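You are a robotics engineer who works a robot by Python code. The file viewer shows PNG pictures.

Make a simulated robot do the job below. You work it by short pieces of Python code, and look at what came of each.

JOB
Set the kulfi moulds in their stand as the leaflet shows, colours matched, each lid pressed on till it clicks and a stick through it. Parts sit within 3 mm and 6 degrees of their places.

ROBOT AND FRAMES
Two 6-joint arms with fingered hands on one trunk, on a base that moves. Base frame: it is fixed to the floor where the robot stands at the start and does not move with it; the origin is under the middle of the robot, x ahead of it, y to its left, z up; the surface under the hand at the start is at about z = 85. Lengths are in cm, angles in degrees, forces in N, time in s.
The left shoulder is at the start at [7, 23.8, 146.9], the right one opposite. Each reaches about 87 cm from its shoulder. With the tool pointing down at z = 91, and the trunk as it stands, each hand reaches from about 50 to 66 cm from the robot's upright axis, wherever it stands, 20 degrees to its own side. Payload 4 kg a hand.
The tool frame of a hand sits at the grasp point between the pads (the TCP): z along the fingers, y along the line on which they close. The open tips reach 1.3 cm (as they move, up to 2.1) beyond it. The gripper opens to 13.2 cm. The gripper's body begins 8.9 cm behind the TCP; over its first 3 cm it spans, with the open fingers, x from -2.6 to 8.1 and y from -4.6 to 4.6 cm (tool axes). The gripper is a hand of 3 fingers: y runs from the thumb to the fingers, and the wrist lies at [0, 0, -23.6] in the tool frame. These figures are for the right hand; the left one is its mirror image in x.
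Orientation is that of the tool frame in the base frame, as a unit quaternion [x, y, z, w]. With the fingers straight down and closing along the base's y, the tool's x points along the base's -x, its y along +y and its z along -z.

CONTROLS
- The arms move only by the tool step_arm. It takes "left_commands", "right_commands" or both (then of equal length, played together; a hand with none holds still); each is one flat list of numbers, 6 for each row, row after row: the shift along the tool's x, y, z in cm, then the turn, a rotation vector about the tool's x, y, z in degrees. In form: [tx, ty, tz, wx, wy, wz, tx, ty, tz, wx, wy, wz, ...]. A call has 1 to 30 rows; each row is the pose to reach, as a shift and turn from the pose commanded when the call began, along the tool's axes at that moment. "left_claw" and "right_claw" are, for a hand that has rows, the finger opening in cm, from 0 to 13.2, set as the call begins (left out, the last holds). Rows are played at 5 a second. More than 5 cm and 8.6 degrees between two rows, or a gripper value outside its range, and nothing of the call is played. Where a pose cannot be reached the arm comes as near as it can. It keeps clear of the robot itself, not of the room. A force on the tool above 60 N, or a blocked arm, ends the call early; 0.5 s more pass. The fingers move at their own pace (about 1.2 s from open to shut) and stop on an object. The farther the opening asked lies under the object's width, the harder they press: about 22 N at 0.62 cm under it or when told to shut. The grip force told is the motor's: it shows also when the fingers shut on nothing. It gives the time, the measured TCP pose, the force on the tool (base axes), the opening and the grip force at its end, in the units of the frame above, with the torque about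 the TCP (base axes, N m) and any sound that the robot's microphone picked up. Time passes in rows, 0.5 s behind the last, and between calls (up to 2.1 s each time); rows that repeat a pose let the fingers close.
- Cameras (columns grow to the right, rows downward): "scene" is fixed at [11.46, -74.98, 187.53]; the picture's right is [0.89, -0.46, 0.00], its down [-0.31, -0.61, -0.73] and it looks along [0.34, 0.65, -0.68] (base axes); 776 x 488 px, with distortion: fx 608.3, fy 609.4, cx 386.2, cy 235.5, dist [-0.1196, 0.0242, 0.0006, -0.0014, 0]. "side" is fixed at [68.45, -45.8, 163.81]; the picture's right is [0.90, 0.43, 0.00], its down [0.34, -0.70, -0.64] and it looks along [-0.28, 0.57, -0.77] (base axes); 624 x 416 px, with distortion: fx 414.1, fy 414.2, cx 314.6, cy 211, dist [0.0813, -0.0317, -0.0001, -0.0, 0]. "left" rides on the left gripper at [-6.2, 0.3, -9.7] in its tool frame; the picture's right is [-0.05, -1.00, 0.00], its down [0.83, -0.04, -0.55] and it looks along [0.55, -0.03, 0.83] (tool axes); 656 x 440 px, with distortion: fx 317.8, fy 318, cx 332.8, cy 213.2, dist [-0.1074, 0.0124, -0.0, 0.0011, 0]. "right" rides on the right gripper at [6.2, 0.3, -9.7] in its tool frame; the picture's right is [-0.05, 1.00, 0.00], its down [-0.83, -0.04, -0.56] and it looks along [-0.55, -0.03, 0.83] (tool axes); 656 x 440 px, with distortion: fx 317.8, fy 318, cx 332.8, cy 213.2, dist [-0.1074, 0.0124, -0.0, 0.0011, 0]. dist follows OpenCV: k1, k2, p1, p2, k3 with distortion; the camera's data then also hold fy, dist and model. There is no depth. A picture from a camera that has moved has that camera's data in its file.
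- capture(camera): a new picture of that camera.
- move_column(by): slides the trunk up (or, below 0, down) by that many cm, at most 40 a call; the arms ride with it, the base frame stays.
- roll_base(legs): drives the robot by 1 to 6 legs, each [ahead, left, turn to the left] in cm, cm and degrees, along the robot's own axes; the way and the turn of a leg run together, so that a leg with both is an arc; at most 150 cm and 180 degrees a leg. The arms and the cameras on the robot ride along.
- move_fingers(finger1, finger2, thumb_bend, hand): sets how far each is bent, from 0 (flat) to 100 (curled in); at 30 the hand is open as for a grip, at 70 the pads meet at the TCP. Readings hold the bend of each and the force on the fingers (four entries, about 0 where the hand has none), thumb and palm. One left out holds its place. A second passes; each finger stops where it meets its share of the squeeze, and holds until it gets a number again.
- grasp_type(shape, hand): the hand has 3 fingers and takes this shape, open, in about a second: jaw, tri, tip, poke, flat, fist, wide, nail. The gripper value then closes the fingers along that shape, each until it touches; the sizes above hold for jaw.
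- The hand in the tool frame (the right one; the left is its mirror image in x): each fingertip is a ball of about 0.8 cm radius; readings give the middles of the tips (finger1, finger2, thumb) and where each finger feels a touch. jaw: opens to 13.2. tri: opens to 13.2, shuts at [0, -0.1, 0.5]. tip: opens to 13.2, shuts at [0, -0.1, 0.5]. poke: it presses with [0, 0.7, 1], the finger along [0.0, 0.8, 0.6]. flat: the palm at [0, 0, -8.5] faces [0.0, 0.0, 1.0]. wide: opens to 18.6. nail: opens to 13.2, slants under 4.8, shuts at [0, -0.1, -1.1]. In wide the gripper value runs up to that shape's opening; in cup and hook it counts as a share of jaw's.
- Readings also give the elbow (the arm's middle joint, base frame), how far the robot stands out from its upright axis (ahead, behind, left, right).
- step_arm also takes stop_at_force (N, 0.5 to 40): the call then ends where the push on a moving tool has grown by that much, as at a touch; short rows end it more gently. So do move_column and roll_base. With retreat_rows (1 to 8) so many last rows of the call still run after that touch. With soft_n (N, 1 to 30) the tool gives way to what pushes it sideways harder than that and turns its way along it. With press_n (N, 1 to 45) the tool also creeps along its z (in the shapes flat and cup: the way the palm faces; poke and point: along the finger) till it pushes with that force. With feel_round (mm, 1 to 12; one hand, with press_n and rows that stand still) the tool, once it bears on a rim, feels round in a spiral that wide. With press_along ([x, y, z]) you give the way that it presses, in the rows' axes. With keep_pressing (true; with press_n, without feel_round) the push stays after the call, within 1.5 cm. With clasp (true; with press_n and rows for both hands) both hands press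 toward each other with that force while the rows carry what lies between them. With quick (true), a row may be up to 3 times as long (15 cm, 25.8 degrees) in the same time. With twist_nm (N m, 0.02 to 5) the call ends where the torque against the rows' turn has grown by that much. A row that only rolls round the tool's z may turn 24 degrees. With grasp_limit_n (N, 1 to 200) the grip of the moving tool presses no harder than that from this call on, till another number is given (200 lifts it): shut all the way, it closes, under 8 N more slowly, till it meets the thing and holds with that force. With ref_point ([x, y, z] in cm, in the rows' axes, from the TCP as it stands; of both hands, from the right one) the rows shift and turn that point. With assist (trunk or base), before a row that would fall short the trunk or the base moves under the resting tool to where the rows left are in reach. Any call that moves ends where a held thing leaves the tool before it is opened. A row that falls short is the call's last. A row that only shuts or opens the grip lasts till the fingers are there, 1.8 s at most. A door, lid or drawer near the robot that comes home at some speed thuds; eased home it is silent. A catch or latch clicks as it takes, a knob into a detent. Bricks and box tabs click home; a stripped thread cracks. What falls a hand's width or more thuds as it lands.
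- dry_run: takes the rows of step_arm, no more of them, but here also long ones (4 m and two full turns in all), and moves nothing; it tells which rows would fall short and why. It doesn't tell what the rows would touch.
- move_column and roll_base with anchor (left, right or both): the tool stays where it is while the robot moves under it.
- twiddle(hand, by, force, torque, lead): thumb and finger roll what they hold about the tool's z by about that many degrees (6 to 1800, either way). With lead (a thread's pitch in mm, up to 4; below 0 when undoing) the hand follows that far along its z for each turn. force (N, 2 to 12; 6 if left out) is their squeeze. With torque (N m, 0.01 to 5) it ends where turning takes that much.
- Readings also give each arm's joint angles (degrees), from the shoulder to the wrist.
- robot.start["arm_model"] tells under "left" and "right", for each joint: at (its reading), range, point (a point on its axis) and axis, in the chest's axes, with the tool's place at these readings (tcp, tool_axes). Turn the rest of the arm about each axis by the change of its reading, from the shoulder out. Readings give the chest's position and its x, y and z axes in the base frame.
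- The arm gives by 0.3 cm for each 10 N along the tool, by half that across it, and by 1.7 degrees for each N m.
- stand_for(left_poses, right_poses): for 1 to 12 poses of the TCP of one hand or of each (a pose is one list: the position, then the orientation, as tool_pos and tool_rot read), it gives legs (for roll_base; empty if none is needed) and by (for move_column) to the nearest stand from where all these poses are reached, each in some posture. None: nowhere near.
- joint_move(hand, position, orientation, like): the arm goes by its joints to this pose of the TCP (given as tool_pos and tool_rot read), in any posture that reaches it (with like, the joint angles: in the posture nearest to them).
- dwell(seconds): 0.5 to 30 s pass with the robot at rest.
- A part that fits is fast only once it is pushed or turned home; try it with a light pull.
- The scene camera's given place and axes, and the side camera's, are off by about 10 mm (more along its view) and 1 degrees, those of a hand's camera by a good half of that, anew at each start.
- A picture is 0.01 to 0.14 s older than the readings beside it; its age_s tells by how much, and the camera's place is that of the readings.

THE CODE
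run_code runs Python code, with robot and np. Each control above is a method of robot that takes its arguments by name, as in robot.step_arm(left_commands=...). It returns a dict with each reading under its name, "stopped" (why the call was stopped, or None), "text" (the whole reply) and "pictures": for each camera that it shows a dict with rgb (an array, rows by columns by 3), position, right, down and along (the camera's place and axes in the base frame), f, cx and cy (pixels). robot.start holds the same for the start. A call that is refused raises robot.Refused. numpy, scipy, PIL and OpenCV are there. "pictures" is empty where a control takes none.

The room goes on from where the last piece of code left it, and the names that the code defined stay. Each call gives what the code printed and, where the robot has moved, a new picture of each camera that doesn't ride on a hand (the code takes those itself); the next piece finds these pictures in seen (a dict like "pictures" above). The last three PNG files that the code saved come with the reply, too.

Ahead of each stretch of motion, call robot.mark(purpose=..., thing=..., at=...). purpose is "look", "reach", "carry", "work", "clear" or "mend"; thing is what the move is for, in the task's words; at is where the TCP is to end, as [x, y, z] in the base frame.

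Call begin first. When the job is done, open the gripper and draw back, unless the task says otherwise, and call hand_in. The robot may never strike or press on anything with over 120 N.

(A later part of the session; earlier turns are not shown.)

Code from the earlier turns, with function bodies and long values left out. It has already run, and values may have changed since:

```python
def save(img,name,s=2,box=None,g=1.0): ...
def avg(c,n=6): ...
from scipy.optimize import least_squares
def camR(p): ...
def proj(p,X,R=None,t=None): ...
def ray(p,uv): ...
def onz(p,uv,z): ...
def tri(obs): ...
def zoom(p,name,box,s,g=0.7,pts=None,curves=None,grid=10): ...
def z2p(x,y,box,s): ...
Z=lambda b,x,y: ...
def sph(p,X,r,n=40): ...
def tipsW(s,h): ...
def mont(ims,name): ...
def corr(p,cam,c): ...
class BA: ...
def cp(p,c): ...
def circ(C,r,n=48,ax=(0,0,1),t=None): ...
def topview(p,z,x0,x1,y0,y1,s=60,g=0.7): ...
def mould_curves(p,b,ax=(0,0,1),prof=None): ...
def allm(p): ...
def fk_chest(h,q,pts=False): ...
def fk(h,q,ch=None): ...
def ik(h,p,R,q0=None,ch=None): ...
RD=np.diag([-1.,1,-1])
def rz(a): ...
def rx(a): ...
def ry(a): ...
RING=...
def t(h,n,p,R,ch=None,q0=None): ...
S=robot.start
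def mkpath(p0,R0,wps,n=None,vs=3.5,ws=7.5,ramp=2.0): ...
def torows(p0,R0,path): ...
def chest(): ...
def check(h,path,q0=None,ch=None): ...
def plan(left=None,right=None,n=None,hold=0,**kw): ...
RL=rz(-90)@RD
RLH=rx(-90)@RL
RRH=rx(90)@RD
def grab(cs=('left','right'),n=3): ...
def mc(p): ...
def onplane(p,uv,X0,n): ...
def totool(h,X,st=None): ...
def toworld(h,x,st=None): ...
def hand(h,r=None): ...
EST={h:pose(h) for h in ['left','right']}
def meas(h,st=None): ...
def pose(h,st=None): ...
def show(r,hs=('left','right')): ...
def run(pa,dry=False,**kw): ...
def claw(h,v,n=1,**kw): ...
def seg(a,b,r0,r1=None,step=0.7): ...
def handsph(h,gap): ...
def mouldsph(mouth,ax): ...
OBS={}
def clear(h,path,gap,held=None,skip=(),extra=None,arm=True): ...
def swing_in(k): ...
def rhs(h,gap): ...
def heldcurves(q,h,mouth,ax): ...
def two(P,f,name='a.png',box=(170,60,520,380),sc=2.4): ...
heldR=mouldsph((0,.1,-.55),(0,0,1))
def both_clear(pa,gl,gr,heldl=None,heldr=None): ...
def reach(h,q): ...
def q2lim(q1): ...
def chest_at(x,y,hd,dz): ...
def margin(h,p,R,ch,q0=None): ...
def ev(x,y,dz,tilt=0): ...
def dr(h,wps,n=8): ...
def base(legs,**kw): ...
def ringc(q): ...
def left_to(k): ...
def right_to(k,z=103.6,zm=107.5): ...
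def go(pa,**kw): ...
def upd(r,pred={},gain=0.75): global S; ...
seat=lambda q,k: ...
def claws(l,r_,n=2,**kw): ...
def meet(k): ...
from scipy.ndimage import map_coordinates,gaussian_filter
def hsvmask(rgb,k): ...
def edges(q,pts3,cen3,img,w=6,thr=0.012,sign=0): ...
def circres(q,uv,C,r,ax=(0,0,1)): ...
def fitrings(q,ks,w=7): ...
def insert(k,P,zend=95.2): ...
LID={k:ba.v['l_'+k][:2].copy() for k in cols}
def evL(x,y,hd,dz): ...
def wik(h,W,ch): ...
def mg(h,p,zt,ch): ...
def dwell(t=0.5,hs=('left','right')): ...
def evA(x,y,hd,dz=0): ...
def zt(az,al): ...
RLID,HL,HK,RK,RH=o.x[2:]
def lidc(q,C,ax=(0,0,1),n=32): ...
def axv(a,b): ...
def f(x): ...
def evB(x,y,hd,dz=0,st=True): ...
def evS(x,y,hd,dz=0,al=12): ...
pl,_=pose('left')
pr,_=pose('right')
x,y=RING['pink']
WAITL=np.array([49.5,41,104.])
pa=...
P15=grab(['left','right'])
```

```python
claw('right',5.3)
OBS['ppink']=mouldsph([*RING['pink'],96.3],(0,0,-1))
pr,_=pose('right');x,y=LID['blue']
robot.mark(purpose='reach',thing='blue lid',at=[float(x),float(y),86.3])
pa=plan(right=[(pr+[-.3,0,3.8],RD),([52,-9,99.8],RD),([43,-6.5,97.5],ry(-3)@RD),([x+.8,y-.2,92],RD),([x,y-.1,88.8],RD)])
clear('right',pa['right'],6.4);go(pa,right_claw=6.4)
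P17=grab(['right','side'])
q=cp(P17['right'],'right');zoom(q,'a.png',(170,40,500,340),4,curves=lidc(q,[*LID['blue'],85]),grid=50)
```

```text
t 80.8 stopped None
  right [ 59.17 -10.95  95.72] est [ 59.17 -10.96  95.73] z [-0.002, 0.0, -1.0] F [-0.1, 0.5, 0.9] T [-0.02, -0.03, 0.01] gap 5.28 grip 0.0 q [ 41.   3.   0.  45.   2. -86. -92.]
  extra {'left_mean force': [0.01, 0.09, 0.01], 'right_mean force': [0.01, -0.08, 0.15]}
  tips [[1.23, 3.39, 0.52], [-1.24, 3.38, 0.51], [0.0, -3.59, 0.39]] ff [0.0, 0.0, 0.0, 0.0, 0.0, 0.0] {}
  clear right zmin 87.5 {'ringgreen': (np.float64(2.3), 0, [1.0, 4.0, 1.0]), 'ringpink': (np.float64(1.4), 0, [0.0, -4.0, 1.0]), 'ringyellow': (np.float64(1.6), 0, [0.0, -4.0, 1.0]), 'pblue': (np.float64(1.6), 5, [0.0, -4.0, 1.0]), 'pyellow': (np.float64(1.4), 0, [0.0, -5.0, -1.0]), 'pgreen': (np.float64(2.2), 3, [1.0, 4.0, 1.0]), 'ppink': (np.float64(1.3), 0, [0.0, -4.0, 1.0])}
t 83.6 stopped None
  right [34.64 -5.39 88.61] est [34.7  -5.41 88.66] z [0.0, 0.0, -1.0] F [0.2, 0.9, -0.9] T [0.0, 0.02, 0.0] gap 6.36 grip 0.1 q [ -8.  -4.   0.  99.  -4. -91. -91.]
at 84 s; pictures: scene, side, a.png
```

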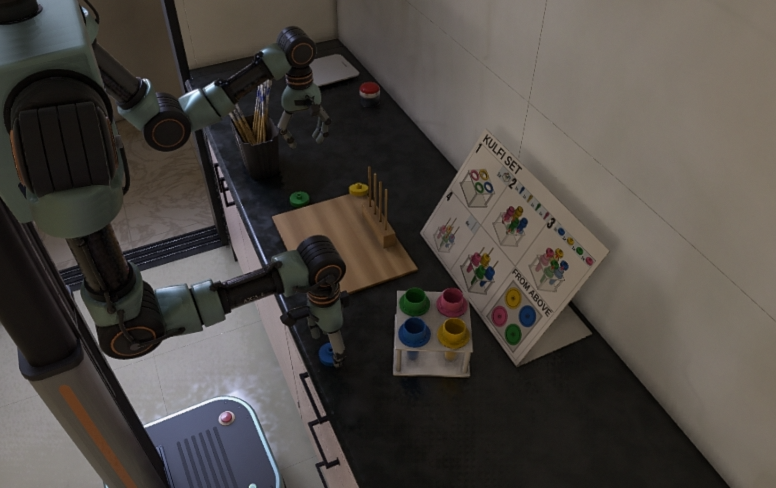

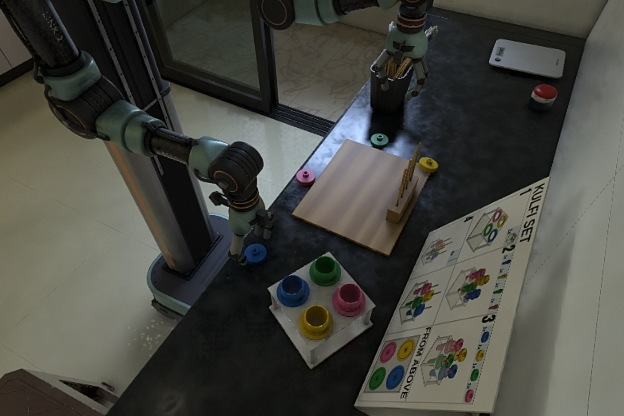

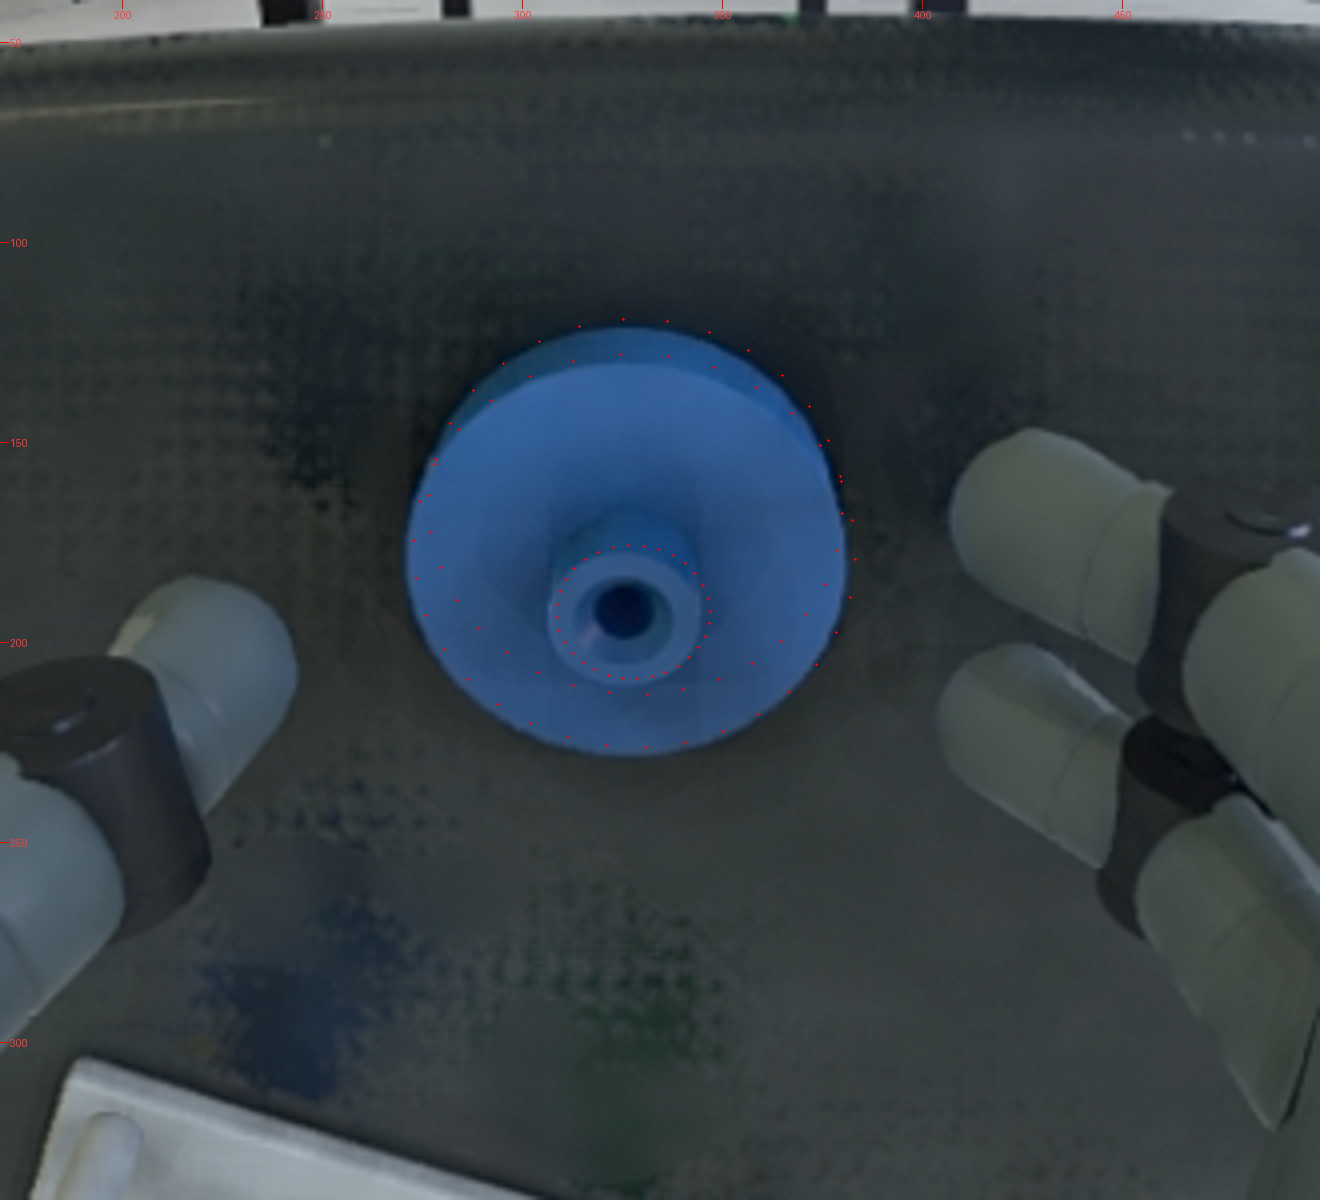

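```python
def facing(q,pts,C,ax):
    d=pts-C;d=d-np.outer(d@ax,ax);v=q['position']-pts;return (d*v).sum(1)/np.linalg.norm(d,axis=1)/np.linalg.norm(v,axis=1)
def fitlid(q,C,ax=(0,0,1),free='xy',ws=(6,3,2),verbose=True):
    C=np.array(C,float);ax=np.array(ax,float);ax/=np.linalg.norm(ax)
    img=gaussian_filter((q['rgb']/255.)**.6,(.6,.6,0));e1=np.cross(ax,[0,1,0]);e1/=np.linalg.norm(e1);e2=np.cross(ax,e1)
    x=np.zeros(5);mask={'xy':[0,1],'xyz':[0,1,2],'all':[0,1,2,3,4]}[free]
    def un(y):
        x=np.zeros(5);x[mask]=y;a=ax+x[3]*e1+x[4]*e2;return C+x[:3],a/np.linalg.norm(a)
    y=np.zeros(len(mask))
    for w in ws:
        c,a=un(y);E=[]
        for hh,r,n in[(HL,RLID,90),(HK,RK,36),(0,RLID,90)]:
            pts=circ(c+a*hh,r,n,a);uv=edges(q,pts,c+a*hh,img,w if hh!=0 else min(w,3),.012)
            if hh==0 and len(uv):uv=uv[facing(q,onplane(q,uv,c,a),c,a)>.2]
            if len(uv):E.append((hh,r,uv))
        def f(y):
            c,a=un(y);return np.concatenate([circres(q,uv,c+a*hh,r,a) for hh,r,uv in E])
        o=least_squares(f,y,loss='cauchy',f_scale=.4);y=o.x
    c,a=un(y)
    if verbose:print('  lid',c,a.round(3).tolist(),'n',len(o.fun),'med %.2f'%np.median(np.abs(o.fun)))
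    return c,a
for r_ in(2.4,2.45,2.49):
    RLID=r_;fitlid(q,[*LID['blue'],85],free='xyz')
RLID=2.47
c,a=fitlid(q,[*LID['blue'],85]);EST['right']=meas('right')
go(plan(right=[([c[0],c[1]-.1,85.9],RD)],vs=.5,ramp=1),stop_at_force=2.0)
```

```text
lid [34.69 -5.45 85.51] [0.0, 0.0, 1.0] n 127 med 0.17
  lid [34.83 -5.47 85.25] [0.0, 0.0, 1.0] n 139 med 0.19
  lid [34.93 -5.48 85.05] [0.0, 0.0, 1.0] n 140 med 0.17
  lid [34.93 -5.49 85.  ] [0.0, 0.0, 1.0] n 125 med 0.28
t 85.7 stopped stopped in row 7 (right hand): the force on the tool changed by as much as was asked; the commanded pose now lies on the row's line, as far along as the tool got
  right [35.04 -5.59 86.55] est [35.04 -5.59 86.55] z [-0.0, 0.002, -1.0] F [-1.3, -0.6, 1.9] T [0.02, -0.01, 0.03] gap 6.44 grip 0.0 q [ -7.  -3.   0.  94.  -3. -87. -90.]
  extra {'stopped in row 7 (right hand)': "the force on the tool changed by as much as was asked; the commanded pose now lies on the row's line, as far along as the tool got"}
at 86 s; pictures: scene, side
```

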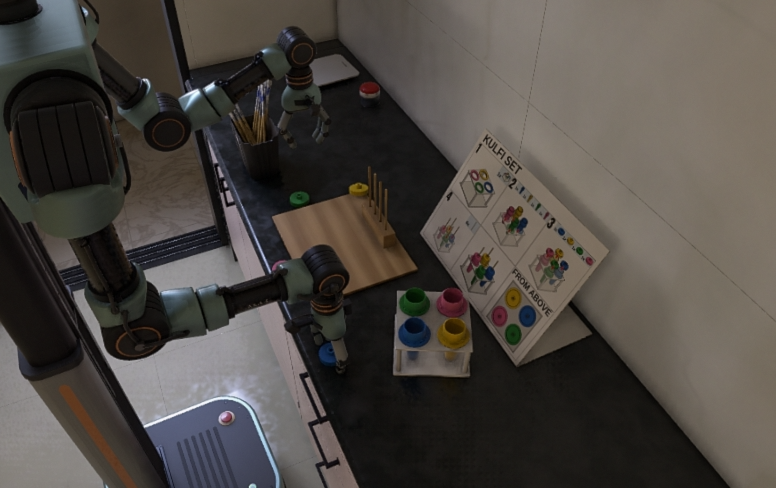

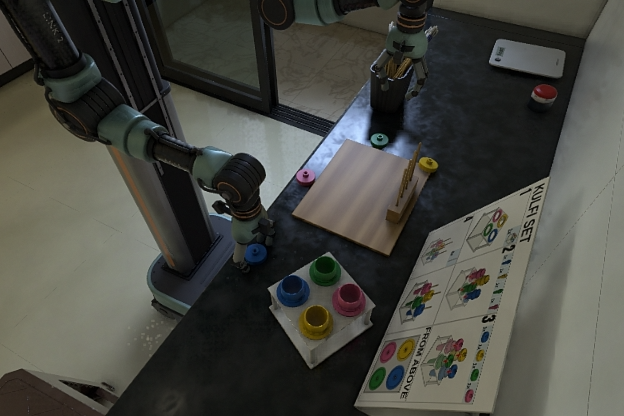

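```python
hand('right');RLID=2.5
P18=grab(['right','side'])
q=cp(P18['right'],'right');c,a=fitlid(q,c,free='xyz')
zoom(q,'a.png',(170,60,500,320),4,curves=lidc(q,c)+[sph(q,X,.8,24) for X in tipsW(S,'right')],grid=50)
zoom(cp(P18['side'],'side'),'b.png',(220,225,285,285),14,g=.5)
```

```text
tips [[1.2, 3.97, 0.48], [-1.16, 3.96, 0.48], [-0.03, -4.08, 0.37]] ff [0.9, 0.6, 0.0, 0.1, 0.1, 0.1] {'right_touch': [[1.19, 4.05, 1.46], [-1.05, 4.09, 1.49], None]}
  lid [34.91 -5.44 84.96] [0.0, 0.0, 1.0] n 142 med 0.17
at 86 s; pictures: a.png, b.png
```

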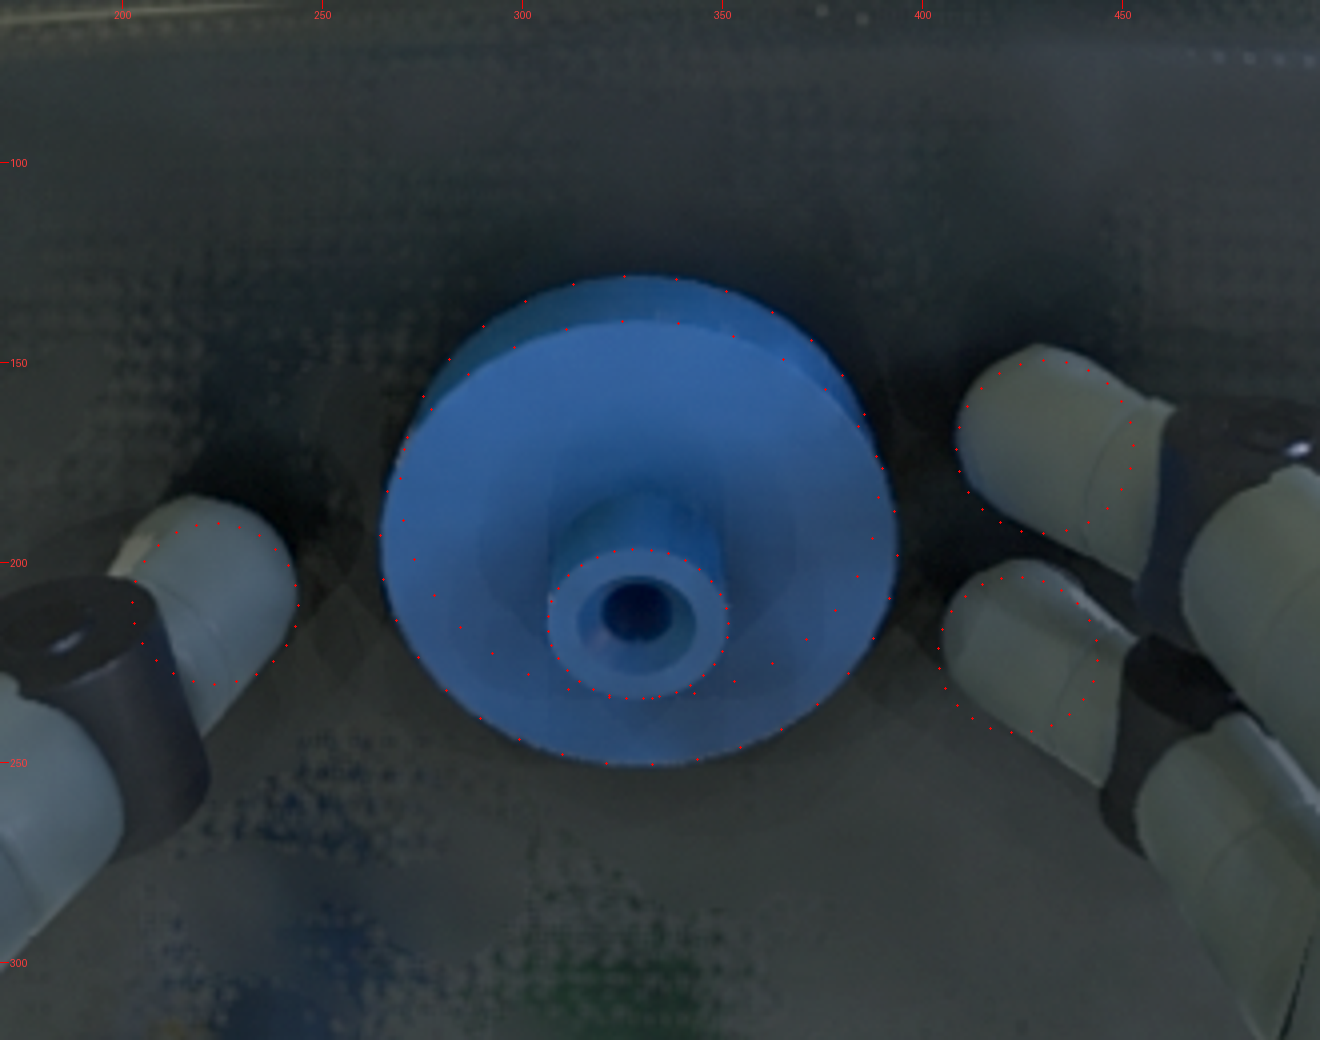

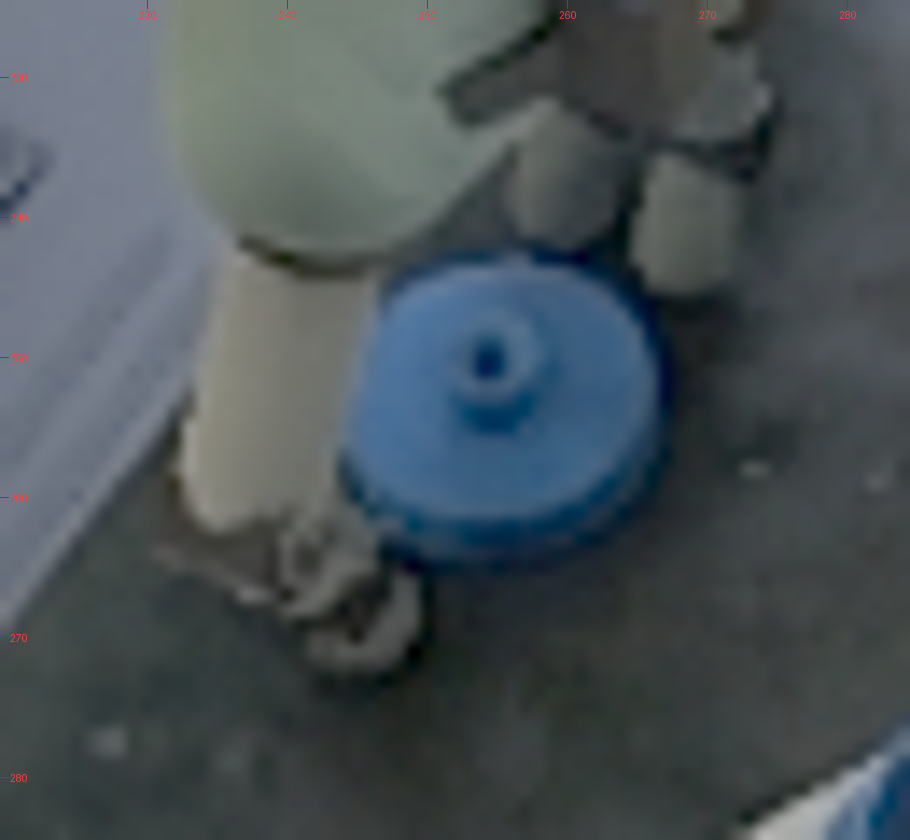

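```python
EST['right']=meas('right');p,R=pose('right')
tgt=(np.array([c[0]+.03,c[1]-.1,p[2]-.11]),rx(0.6)@RD)
run({'right':[tgt]*6},right_claw=0,grasp_limit_n=22);hand('right')
P19=grab(['right']);q=cp(P19['right'],'right');c,a=fitlid(q,c,free='all')
print('in tool',totool('right',c),a@pose('right')[1])
zoom(q,'a.png',(170,60,500,320),4,curves=lidc(q,c,a),grid=50)
```

```text
t 87.3 stopped None
  right [34.77 -5.66 86.47] est [34.81 -5.63 86.46] z [0.004, 0.006, -1.0] F [0.1, -0.7, 2.9] T [-0.1, 0.0, -0.03] gap 4.13 grip 22.0 q [ -7.  -3.   0.  94.  -2. -87. -90.]
  extra {'left_mean force': [-0.07, 0.21, 0.02], 'right_mean force': [0.02, 0.64, 4.46]}
  tips [[1.25, 2.87, 0.4], [-1.16, 2.91, 0.52], [0.03, -2.86, 0.4]] ff [5.3, 5.7, 0.0, 0.0, 12.7, 0.1] {'right_touch': [[1.02, 2.29, 0.51], [-1.05, 2.33, 0.51], [0.02, -2.47, 0.72]]}
  lid [34.99 -5.43 84.94] [-0.006, -0.011, 1.0] n 132 med 0.16
in tool [-0.17  0.19  1.52] [ 0. -0. -1.]
at 87 s; pictures: scene, side, a.png
```

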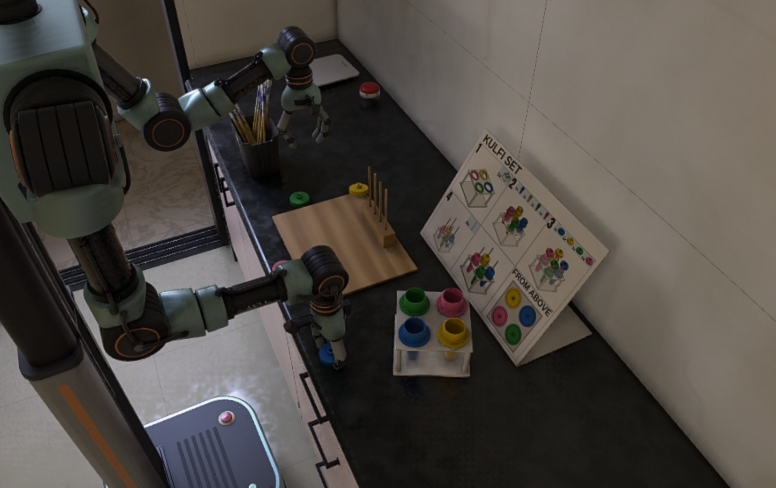

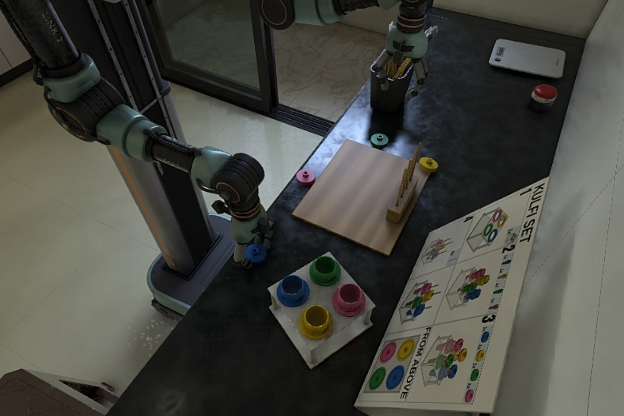

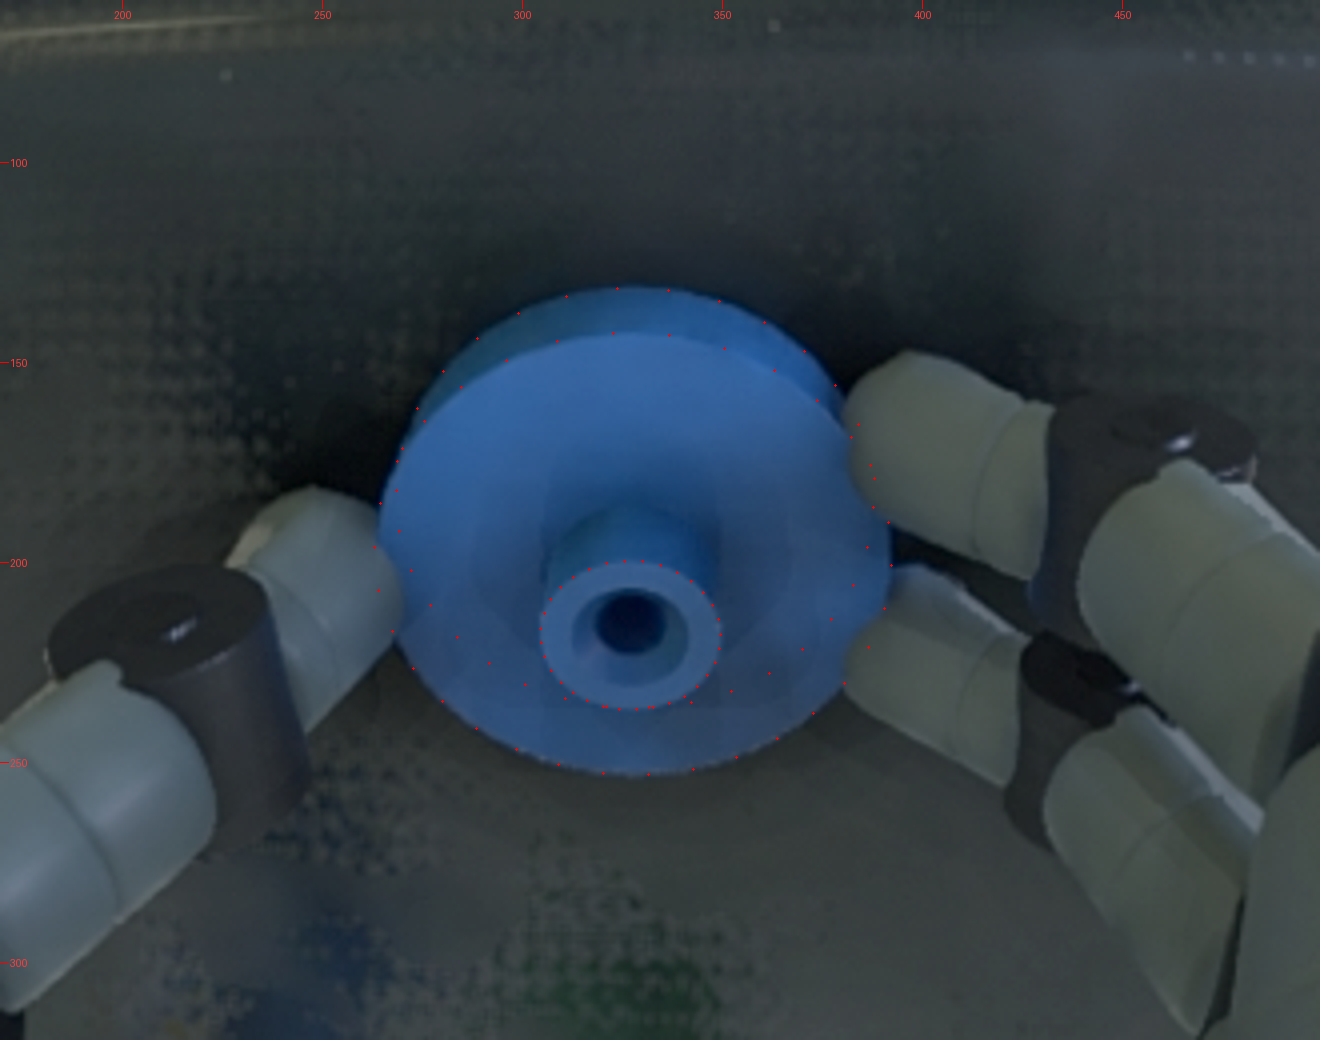

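```python
robot.mark(purpose='carry',thing='blue lid',at=[*map(float,RING['blue']),96.9])
def inhand(h,guess=(0,.15,1.5),ax=(0,0,-1),P=None,name='a.png'):
    P=P or grab([h]);q=cp(P[h],h);p,R=meas(h)
    c,a=fitlid(q,p+R@np.array(guess,float),R@np.array(ax,float),free='all',verbose=False)
    ct,at=(c-p)@R,a@R;print('  lid in tool',ct,at.round(3).tolist(),'world',c,a.round(3).tolist())
    if name:zoom(q,name,(170,60,500,320),4,curves=lidc(q,c,a),grid=50)
    return ct,at,P
p,R=pose('right')
go(plan(right=[(p+[0,0,1.8],R)],vs=.8,ramp=1));hand('right')
ct,at,P20=inhand('right')
```

```text
t 89.2 stopped stopped in row 4 (right hand): the held thing left the tool; the commanded pose is now the measured one
  right [34.93 -5.45 88.37] est [34.91 -5.49 88.35] z [0.008, 0.008, -1.0] F [0.0, -0.4, 8.7] T [-0.05, -0.04, 0.0] gap 0.99 grip 0.1 q [ -8.  -3.   0.  98.  -2. -90. -90.]
  extra {'stopped in row 4 (right hand)': 'the held thing left the tool; the commanded pose is now the measured one'}
  tips [[1.2, 1.33, 0.5], [-1.26, 1.3, 0.46], [0.03, -0.8, 0.16]] ff [0.0, 0.0, 0.0, 0.0, 7.8, 0.1] {'right_touch': [None, None, [-0.17, -0.92, 1.23]]}
  lid in tool [0.02 0.04 1.35] [-0.039, 0.018, -0.999] world [34.92 -5.4  87.02] [0.031, 0.01, 0.999]
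at 89 s; pictures: scene, side, a.png
```

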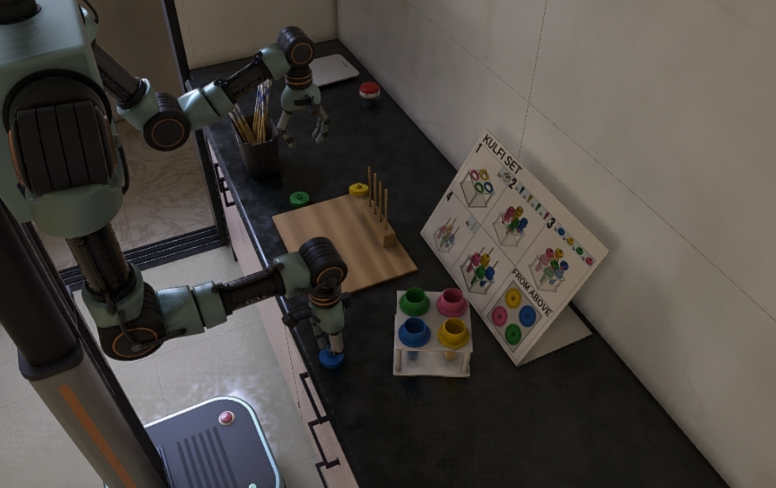

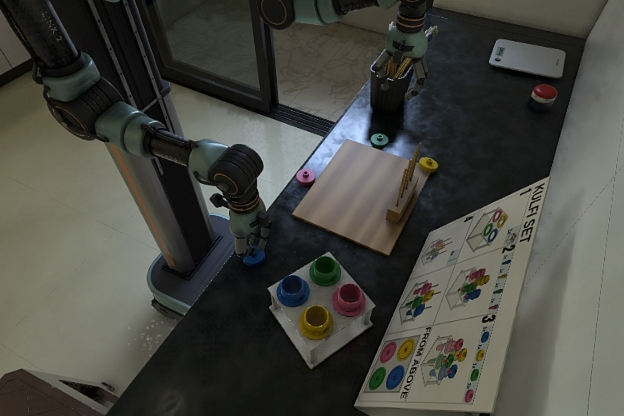

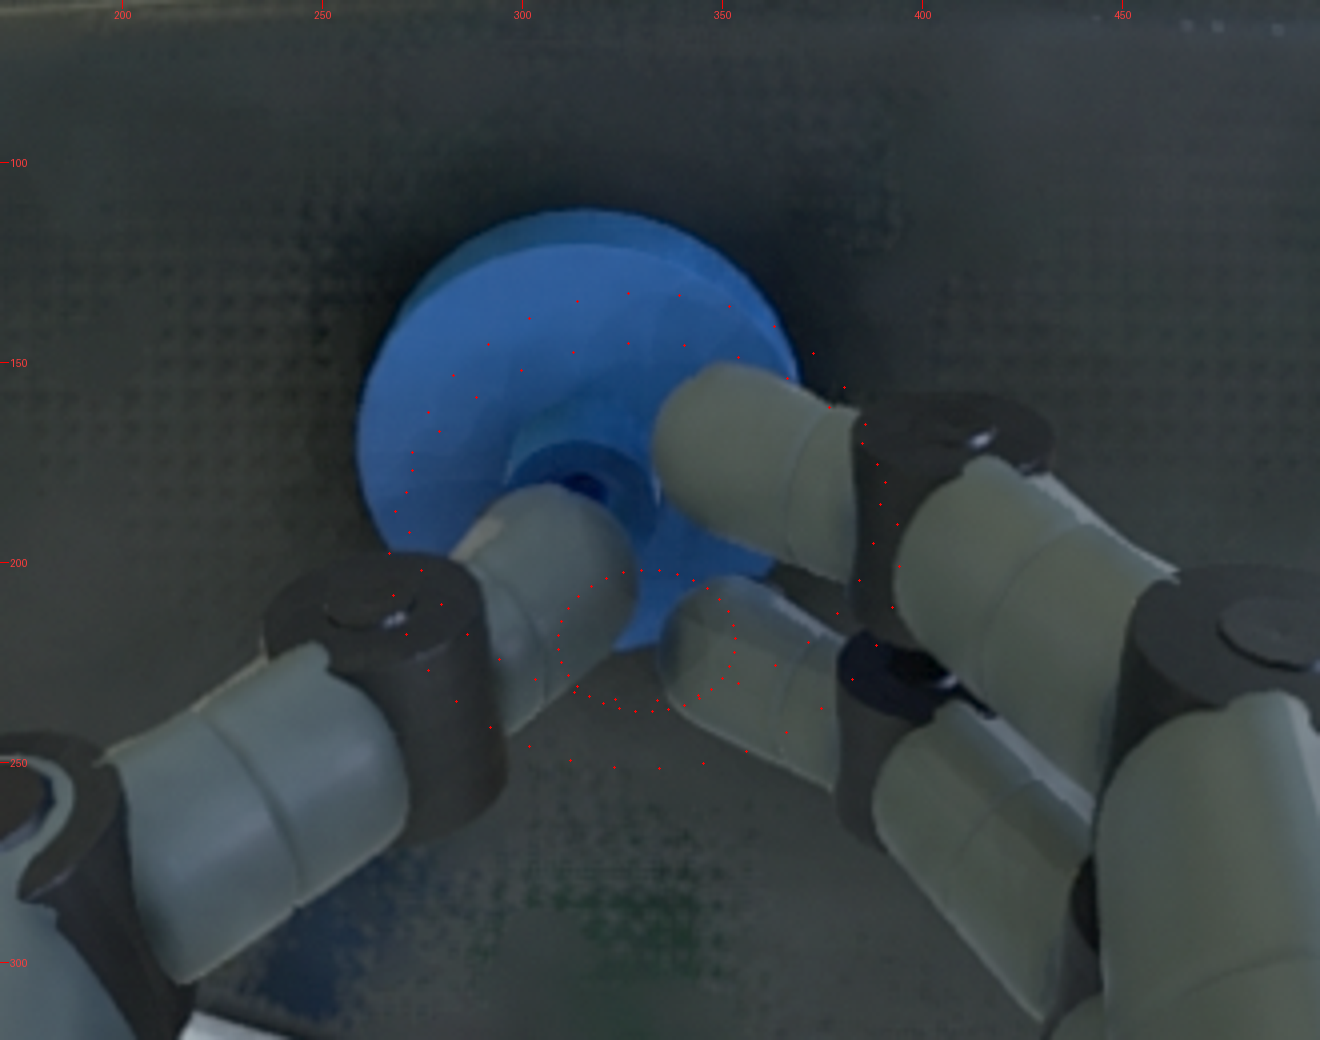

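```python
robot.mark(purpose='mend',thing='blue lid',at=[34.9,-6.1,85.5])
p,R=pose('right')
go(plan(right=[(p+[0,-.2,1.5],RD)],vs=1,ramp=1))
def shape(h,sname):
    r=robot.grasp_type(shape=sname,hand=h);upd(r);show(r,[h]);hand(h);return r
shape('right','nail')
P21=grab(['right']);q=cp(P21['right'],'right')
c,a=fitlid(q,[34.9,-6.1,85],ws=(10,6,3,2))
zoom(q,'a.png',(0,0,656,440),2,curves=lidc(q,c,a),grid=50)
```

```text
t 90.1 stopped stopped in row 1 (right hand): the held thing left the tool; the commanded pose is now the measured one
  right [35.04 -5.71 88.35] est [35.04 -5.71 88.35] z [0.006, 0.006, -1.0] F [0.0, 0.5, 0.6] T [0.01, 0.02, 0.0] gap 0.0 grip 22.5 q [ -7.  -3.   0.  98.  -3. -90. -90.]
  extra {'stopped in row 1 (right hand)': 'the held thing left the tool; the commanded pose is now the measured one'}
t 91.0 stopped None
  right [34.92 -5.68 88.58] est [34.95 -5.69 88.52] z [0.004, -0.0, -1.0] F [-0.3, 1.5, 1.2] T [-0.11, 0.01, -0.02] gap 13.18 grip 0.0 q [ -8.  -3.   0.  99.  -3. -91. -90.]
  tips [[1.26, 6.45, 0.86], [-1.17, 7.12, 0.72], [0.04, -7.07, 0.6]] ff [0.0, 0.0, 0.0, 0.0, 1.9, 0.1] {'right_touch': [None, None, [-0.02, -7.1, 1.35]]}
  lid [34.98 -6.27 85.  ] [0.0, 0.0, 1.0] n 13 med 0.32
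at 91 s; pictures: scene, side, a.png
```

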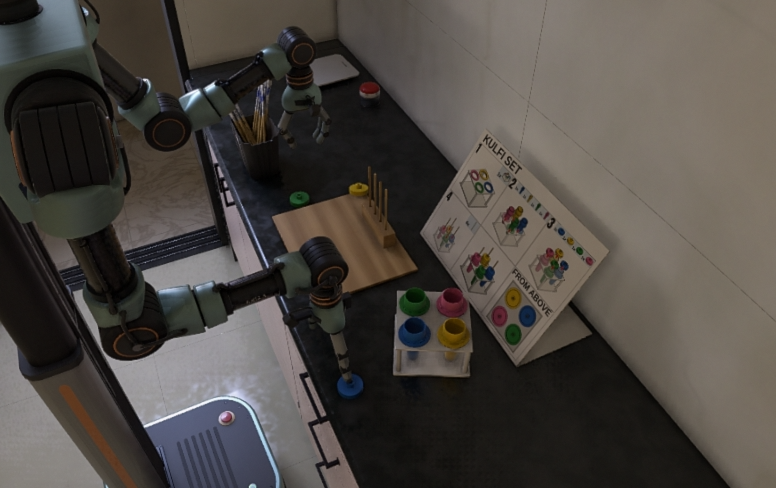

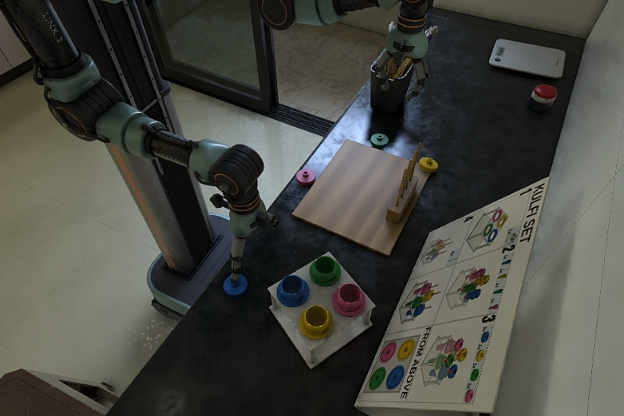

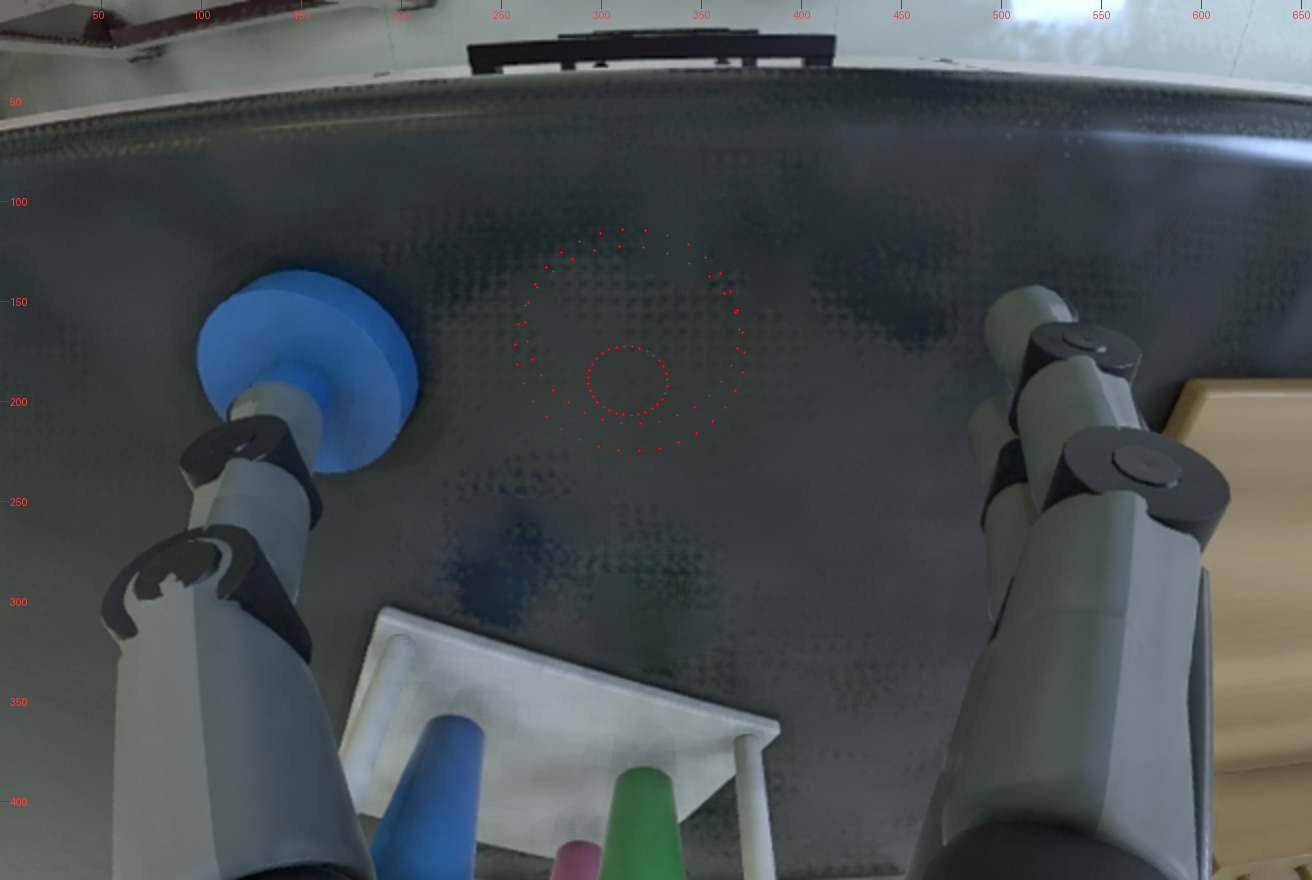

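```python
p,R=pose('right')
r=go(plan(right=[(p+[0,0,2.0],RD)],vs=1,ramp=1));hand('right')
P22=grab(['right','side']);q=cp(P22['right'],'right')
c,a=fitlid(cp(P22['side'],'side'),[35,-13.2,85],ws=(4,3,2))
c,a=fitlid(q,c,ws=(8,4,3,2))
zoom(q,'a.png',(0,0,656,440),2,curves=lidc(q,c,a),grid=50)
```

```text
t 92.4 stopped None
  right [34.9  -5.6  90.37] est [34.91 -5.62 90.41] z [0.006, 0.006, -1.0] F [0.2, -0.3, -0.1] T [0.01, 0.01, -0.03] gap 13.15 grip 0.1 q [ -8.  -3.   0. 102.  -3. -94. -91.]
  tips [[1.3, 7.38, 0.53], [-1.22, 7.43, 0.62], [0.0, -7.55, 0.37]] ff [0.1, 0.0, 0.0, 0.0, 0.0, 0.0] {}
  lid [ 34.92 -14.03  85.  ] [0.0, 0.0, 1.0] n 88 med 0.12
  lid [ 35.18 -14.1   85.  ] [0.0, 0.0, 1.0] n 128 med 0.41
at 92 s; pictures: scene, side, a.png
```

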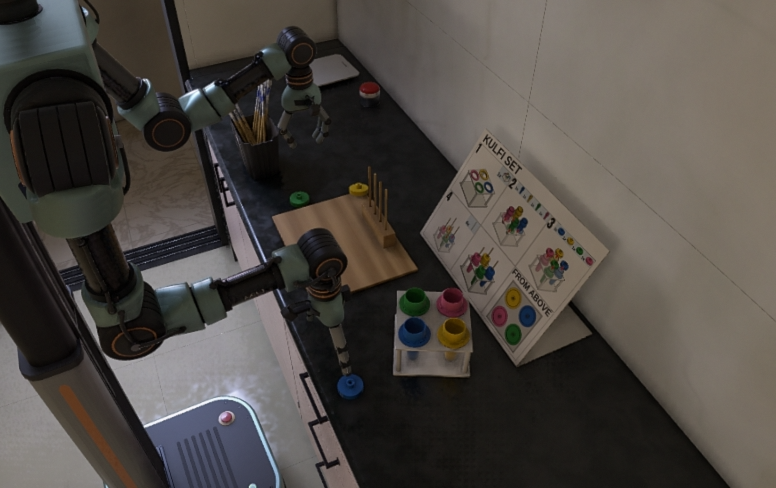

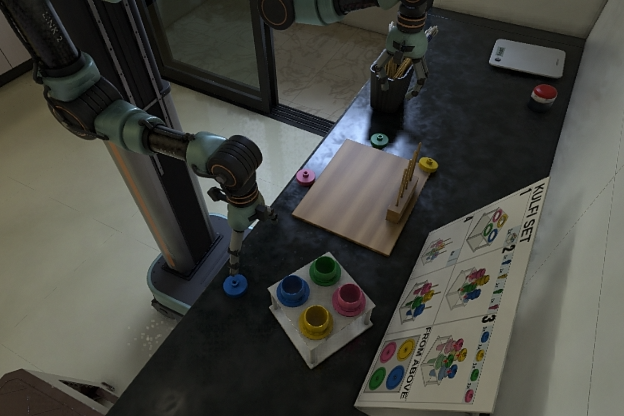

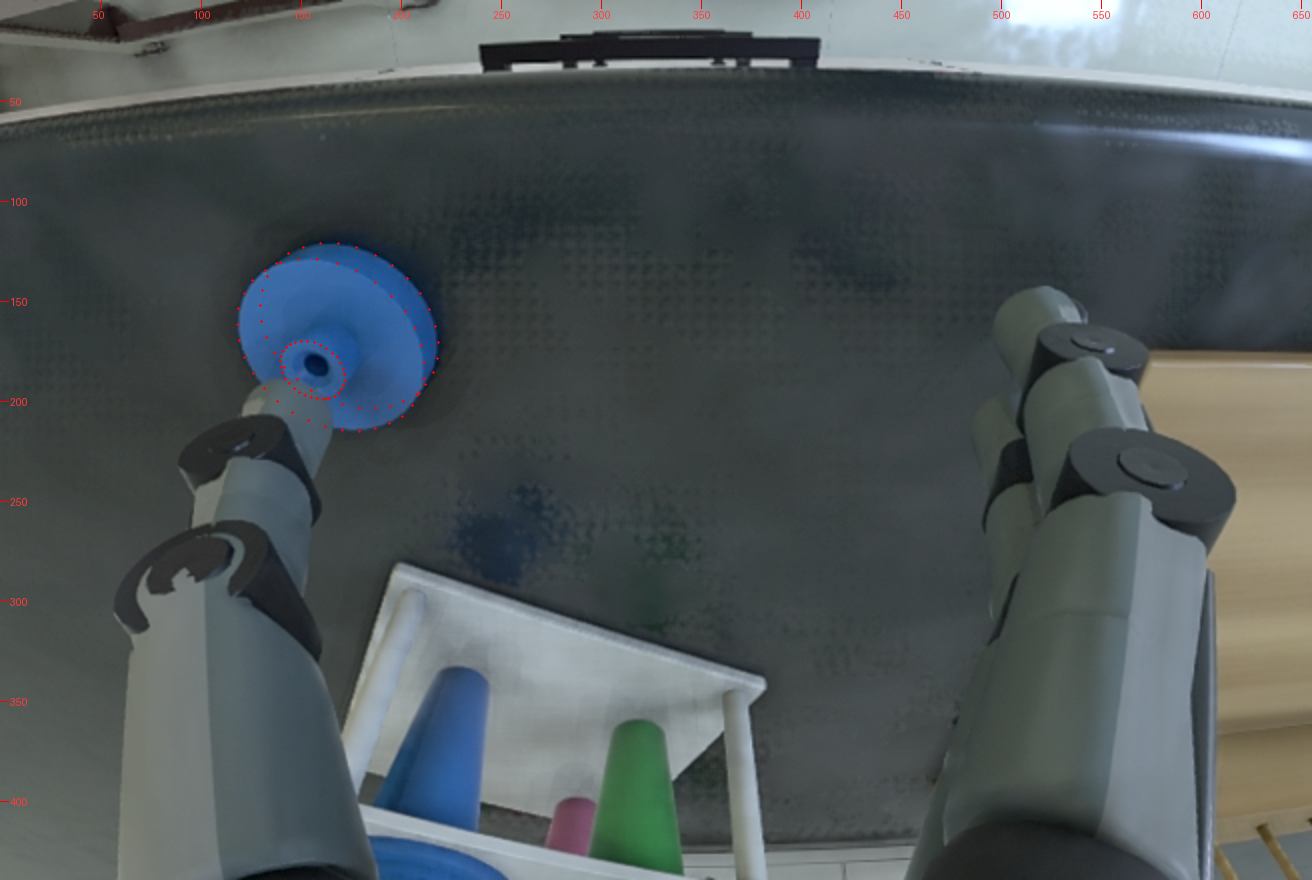

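```python
LID['blue']=np.array([35.1,-14.08]);x,y=LID['blue']
robot.mark(purpose='mend',thing='blue lid',at=[float(x),float(y),85.5])
pa=plan(right=[([x,y+2,90],RD),([x,y-.1,88.6],RD)],vs=2,ramp=2)
go(pa,right_claw=5.6);hand('right')
P23=grab(['right','side','scene']);q=cp(P23['right'],'right')
c,a=fitlid(q,[x,y,85],ws=(8,4,3,2))
zoom(q,'a.png',(60,60,600,400),2.8,curves=lidc(q,c,a)+[sph(q,X,.8,24) for X in tipsW(S,'right')],grid=50)
```

```text
t 94.3 stopped None
  right [ 35.15 -14.19  88.59] est [ 35.14 -14.19  88.59] z [0.0, -0.004, -1.0] F [-1.1, -0.3, 0.1] T [-0.02, 0.01, 0.0] gap 5.75 grip 0.2 q [ -7.  12.   0.  97.  12. -90. -89.]
  tips [[1.26, 3.41, -0.64], [-1.2, 3.41, -0.61], [0.01, -3.64, -0.13]] ff [0.0, 0.0, 0.1, 0.0, 0.1, 0.1] {}
  lid [ 35.08 -14.05  85.  ] [0.0, 0.0, 1.0] n 113 med 0.40
at 94 s; pictures: scene, side, a.png
```

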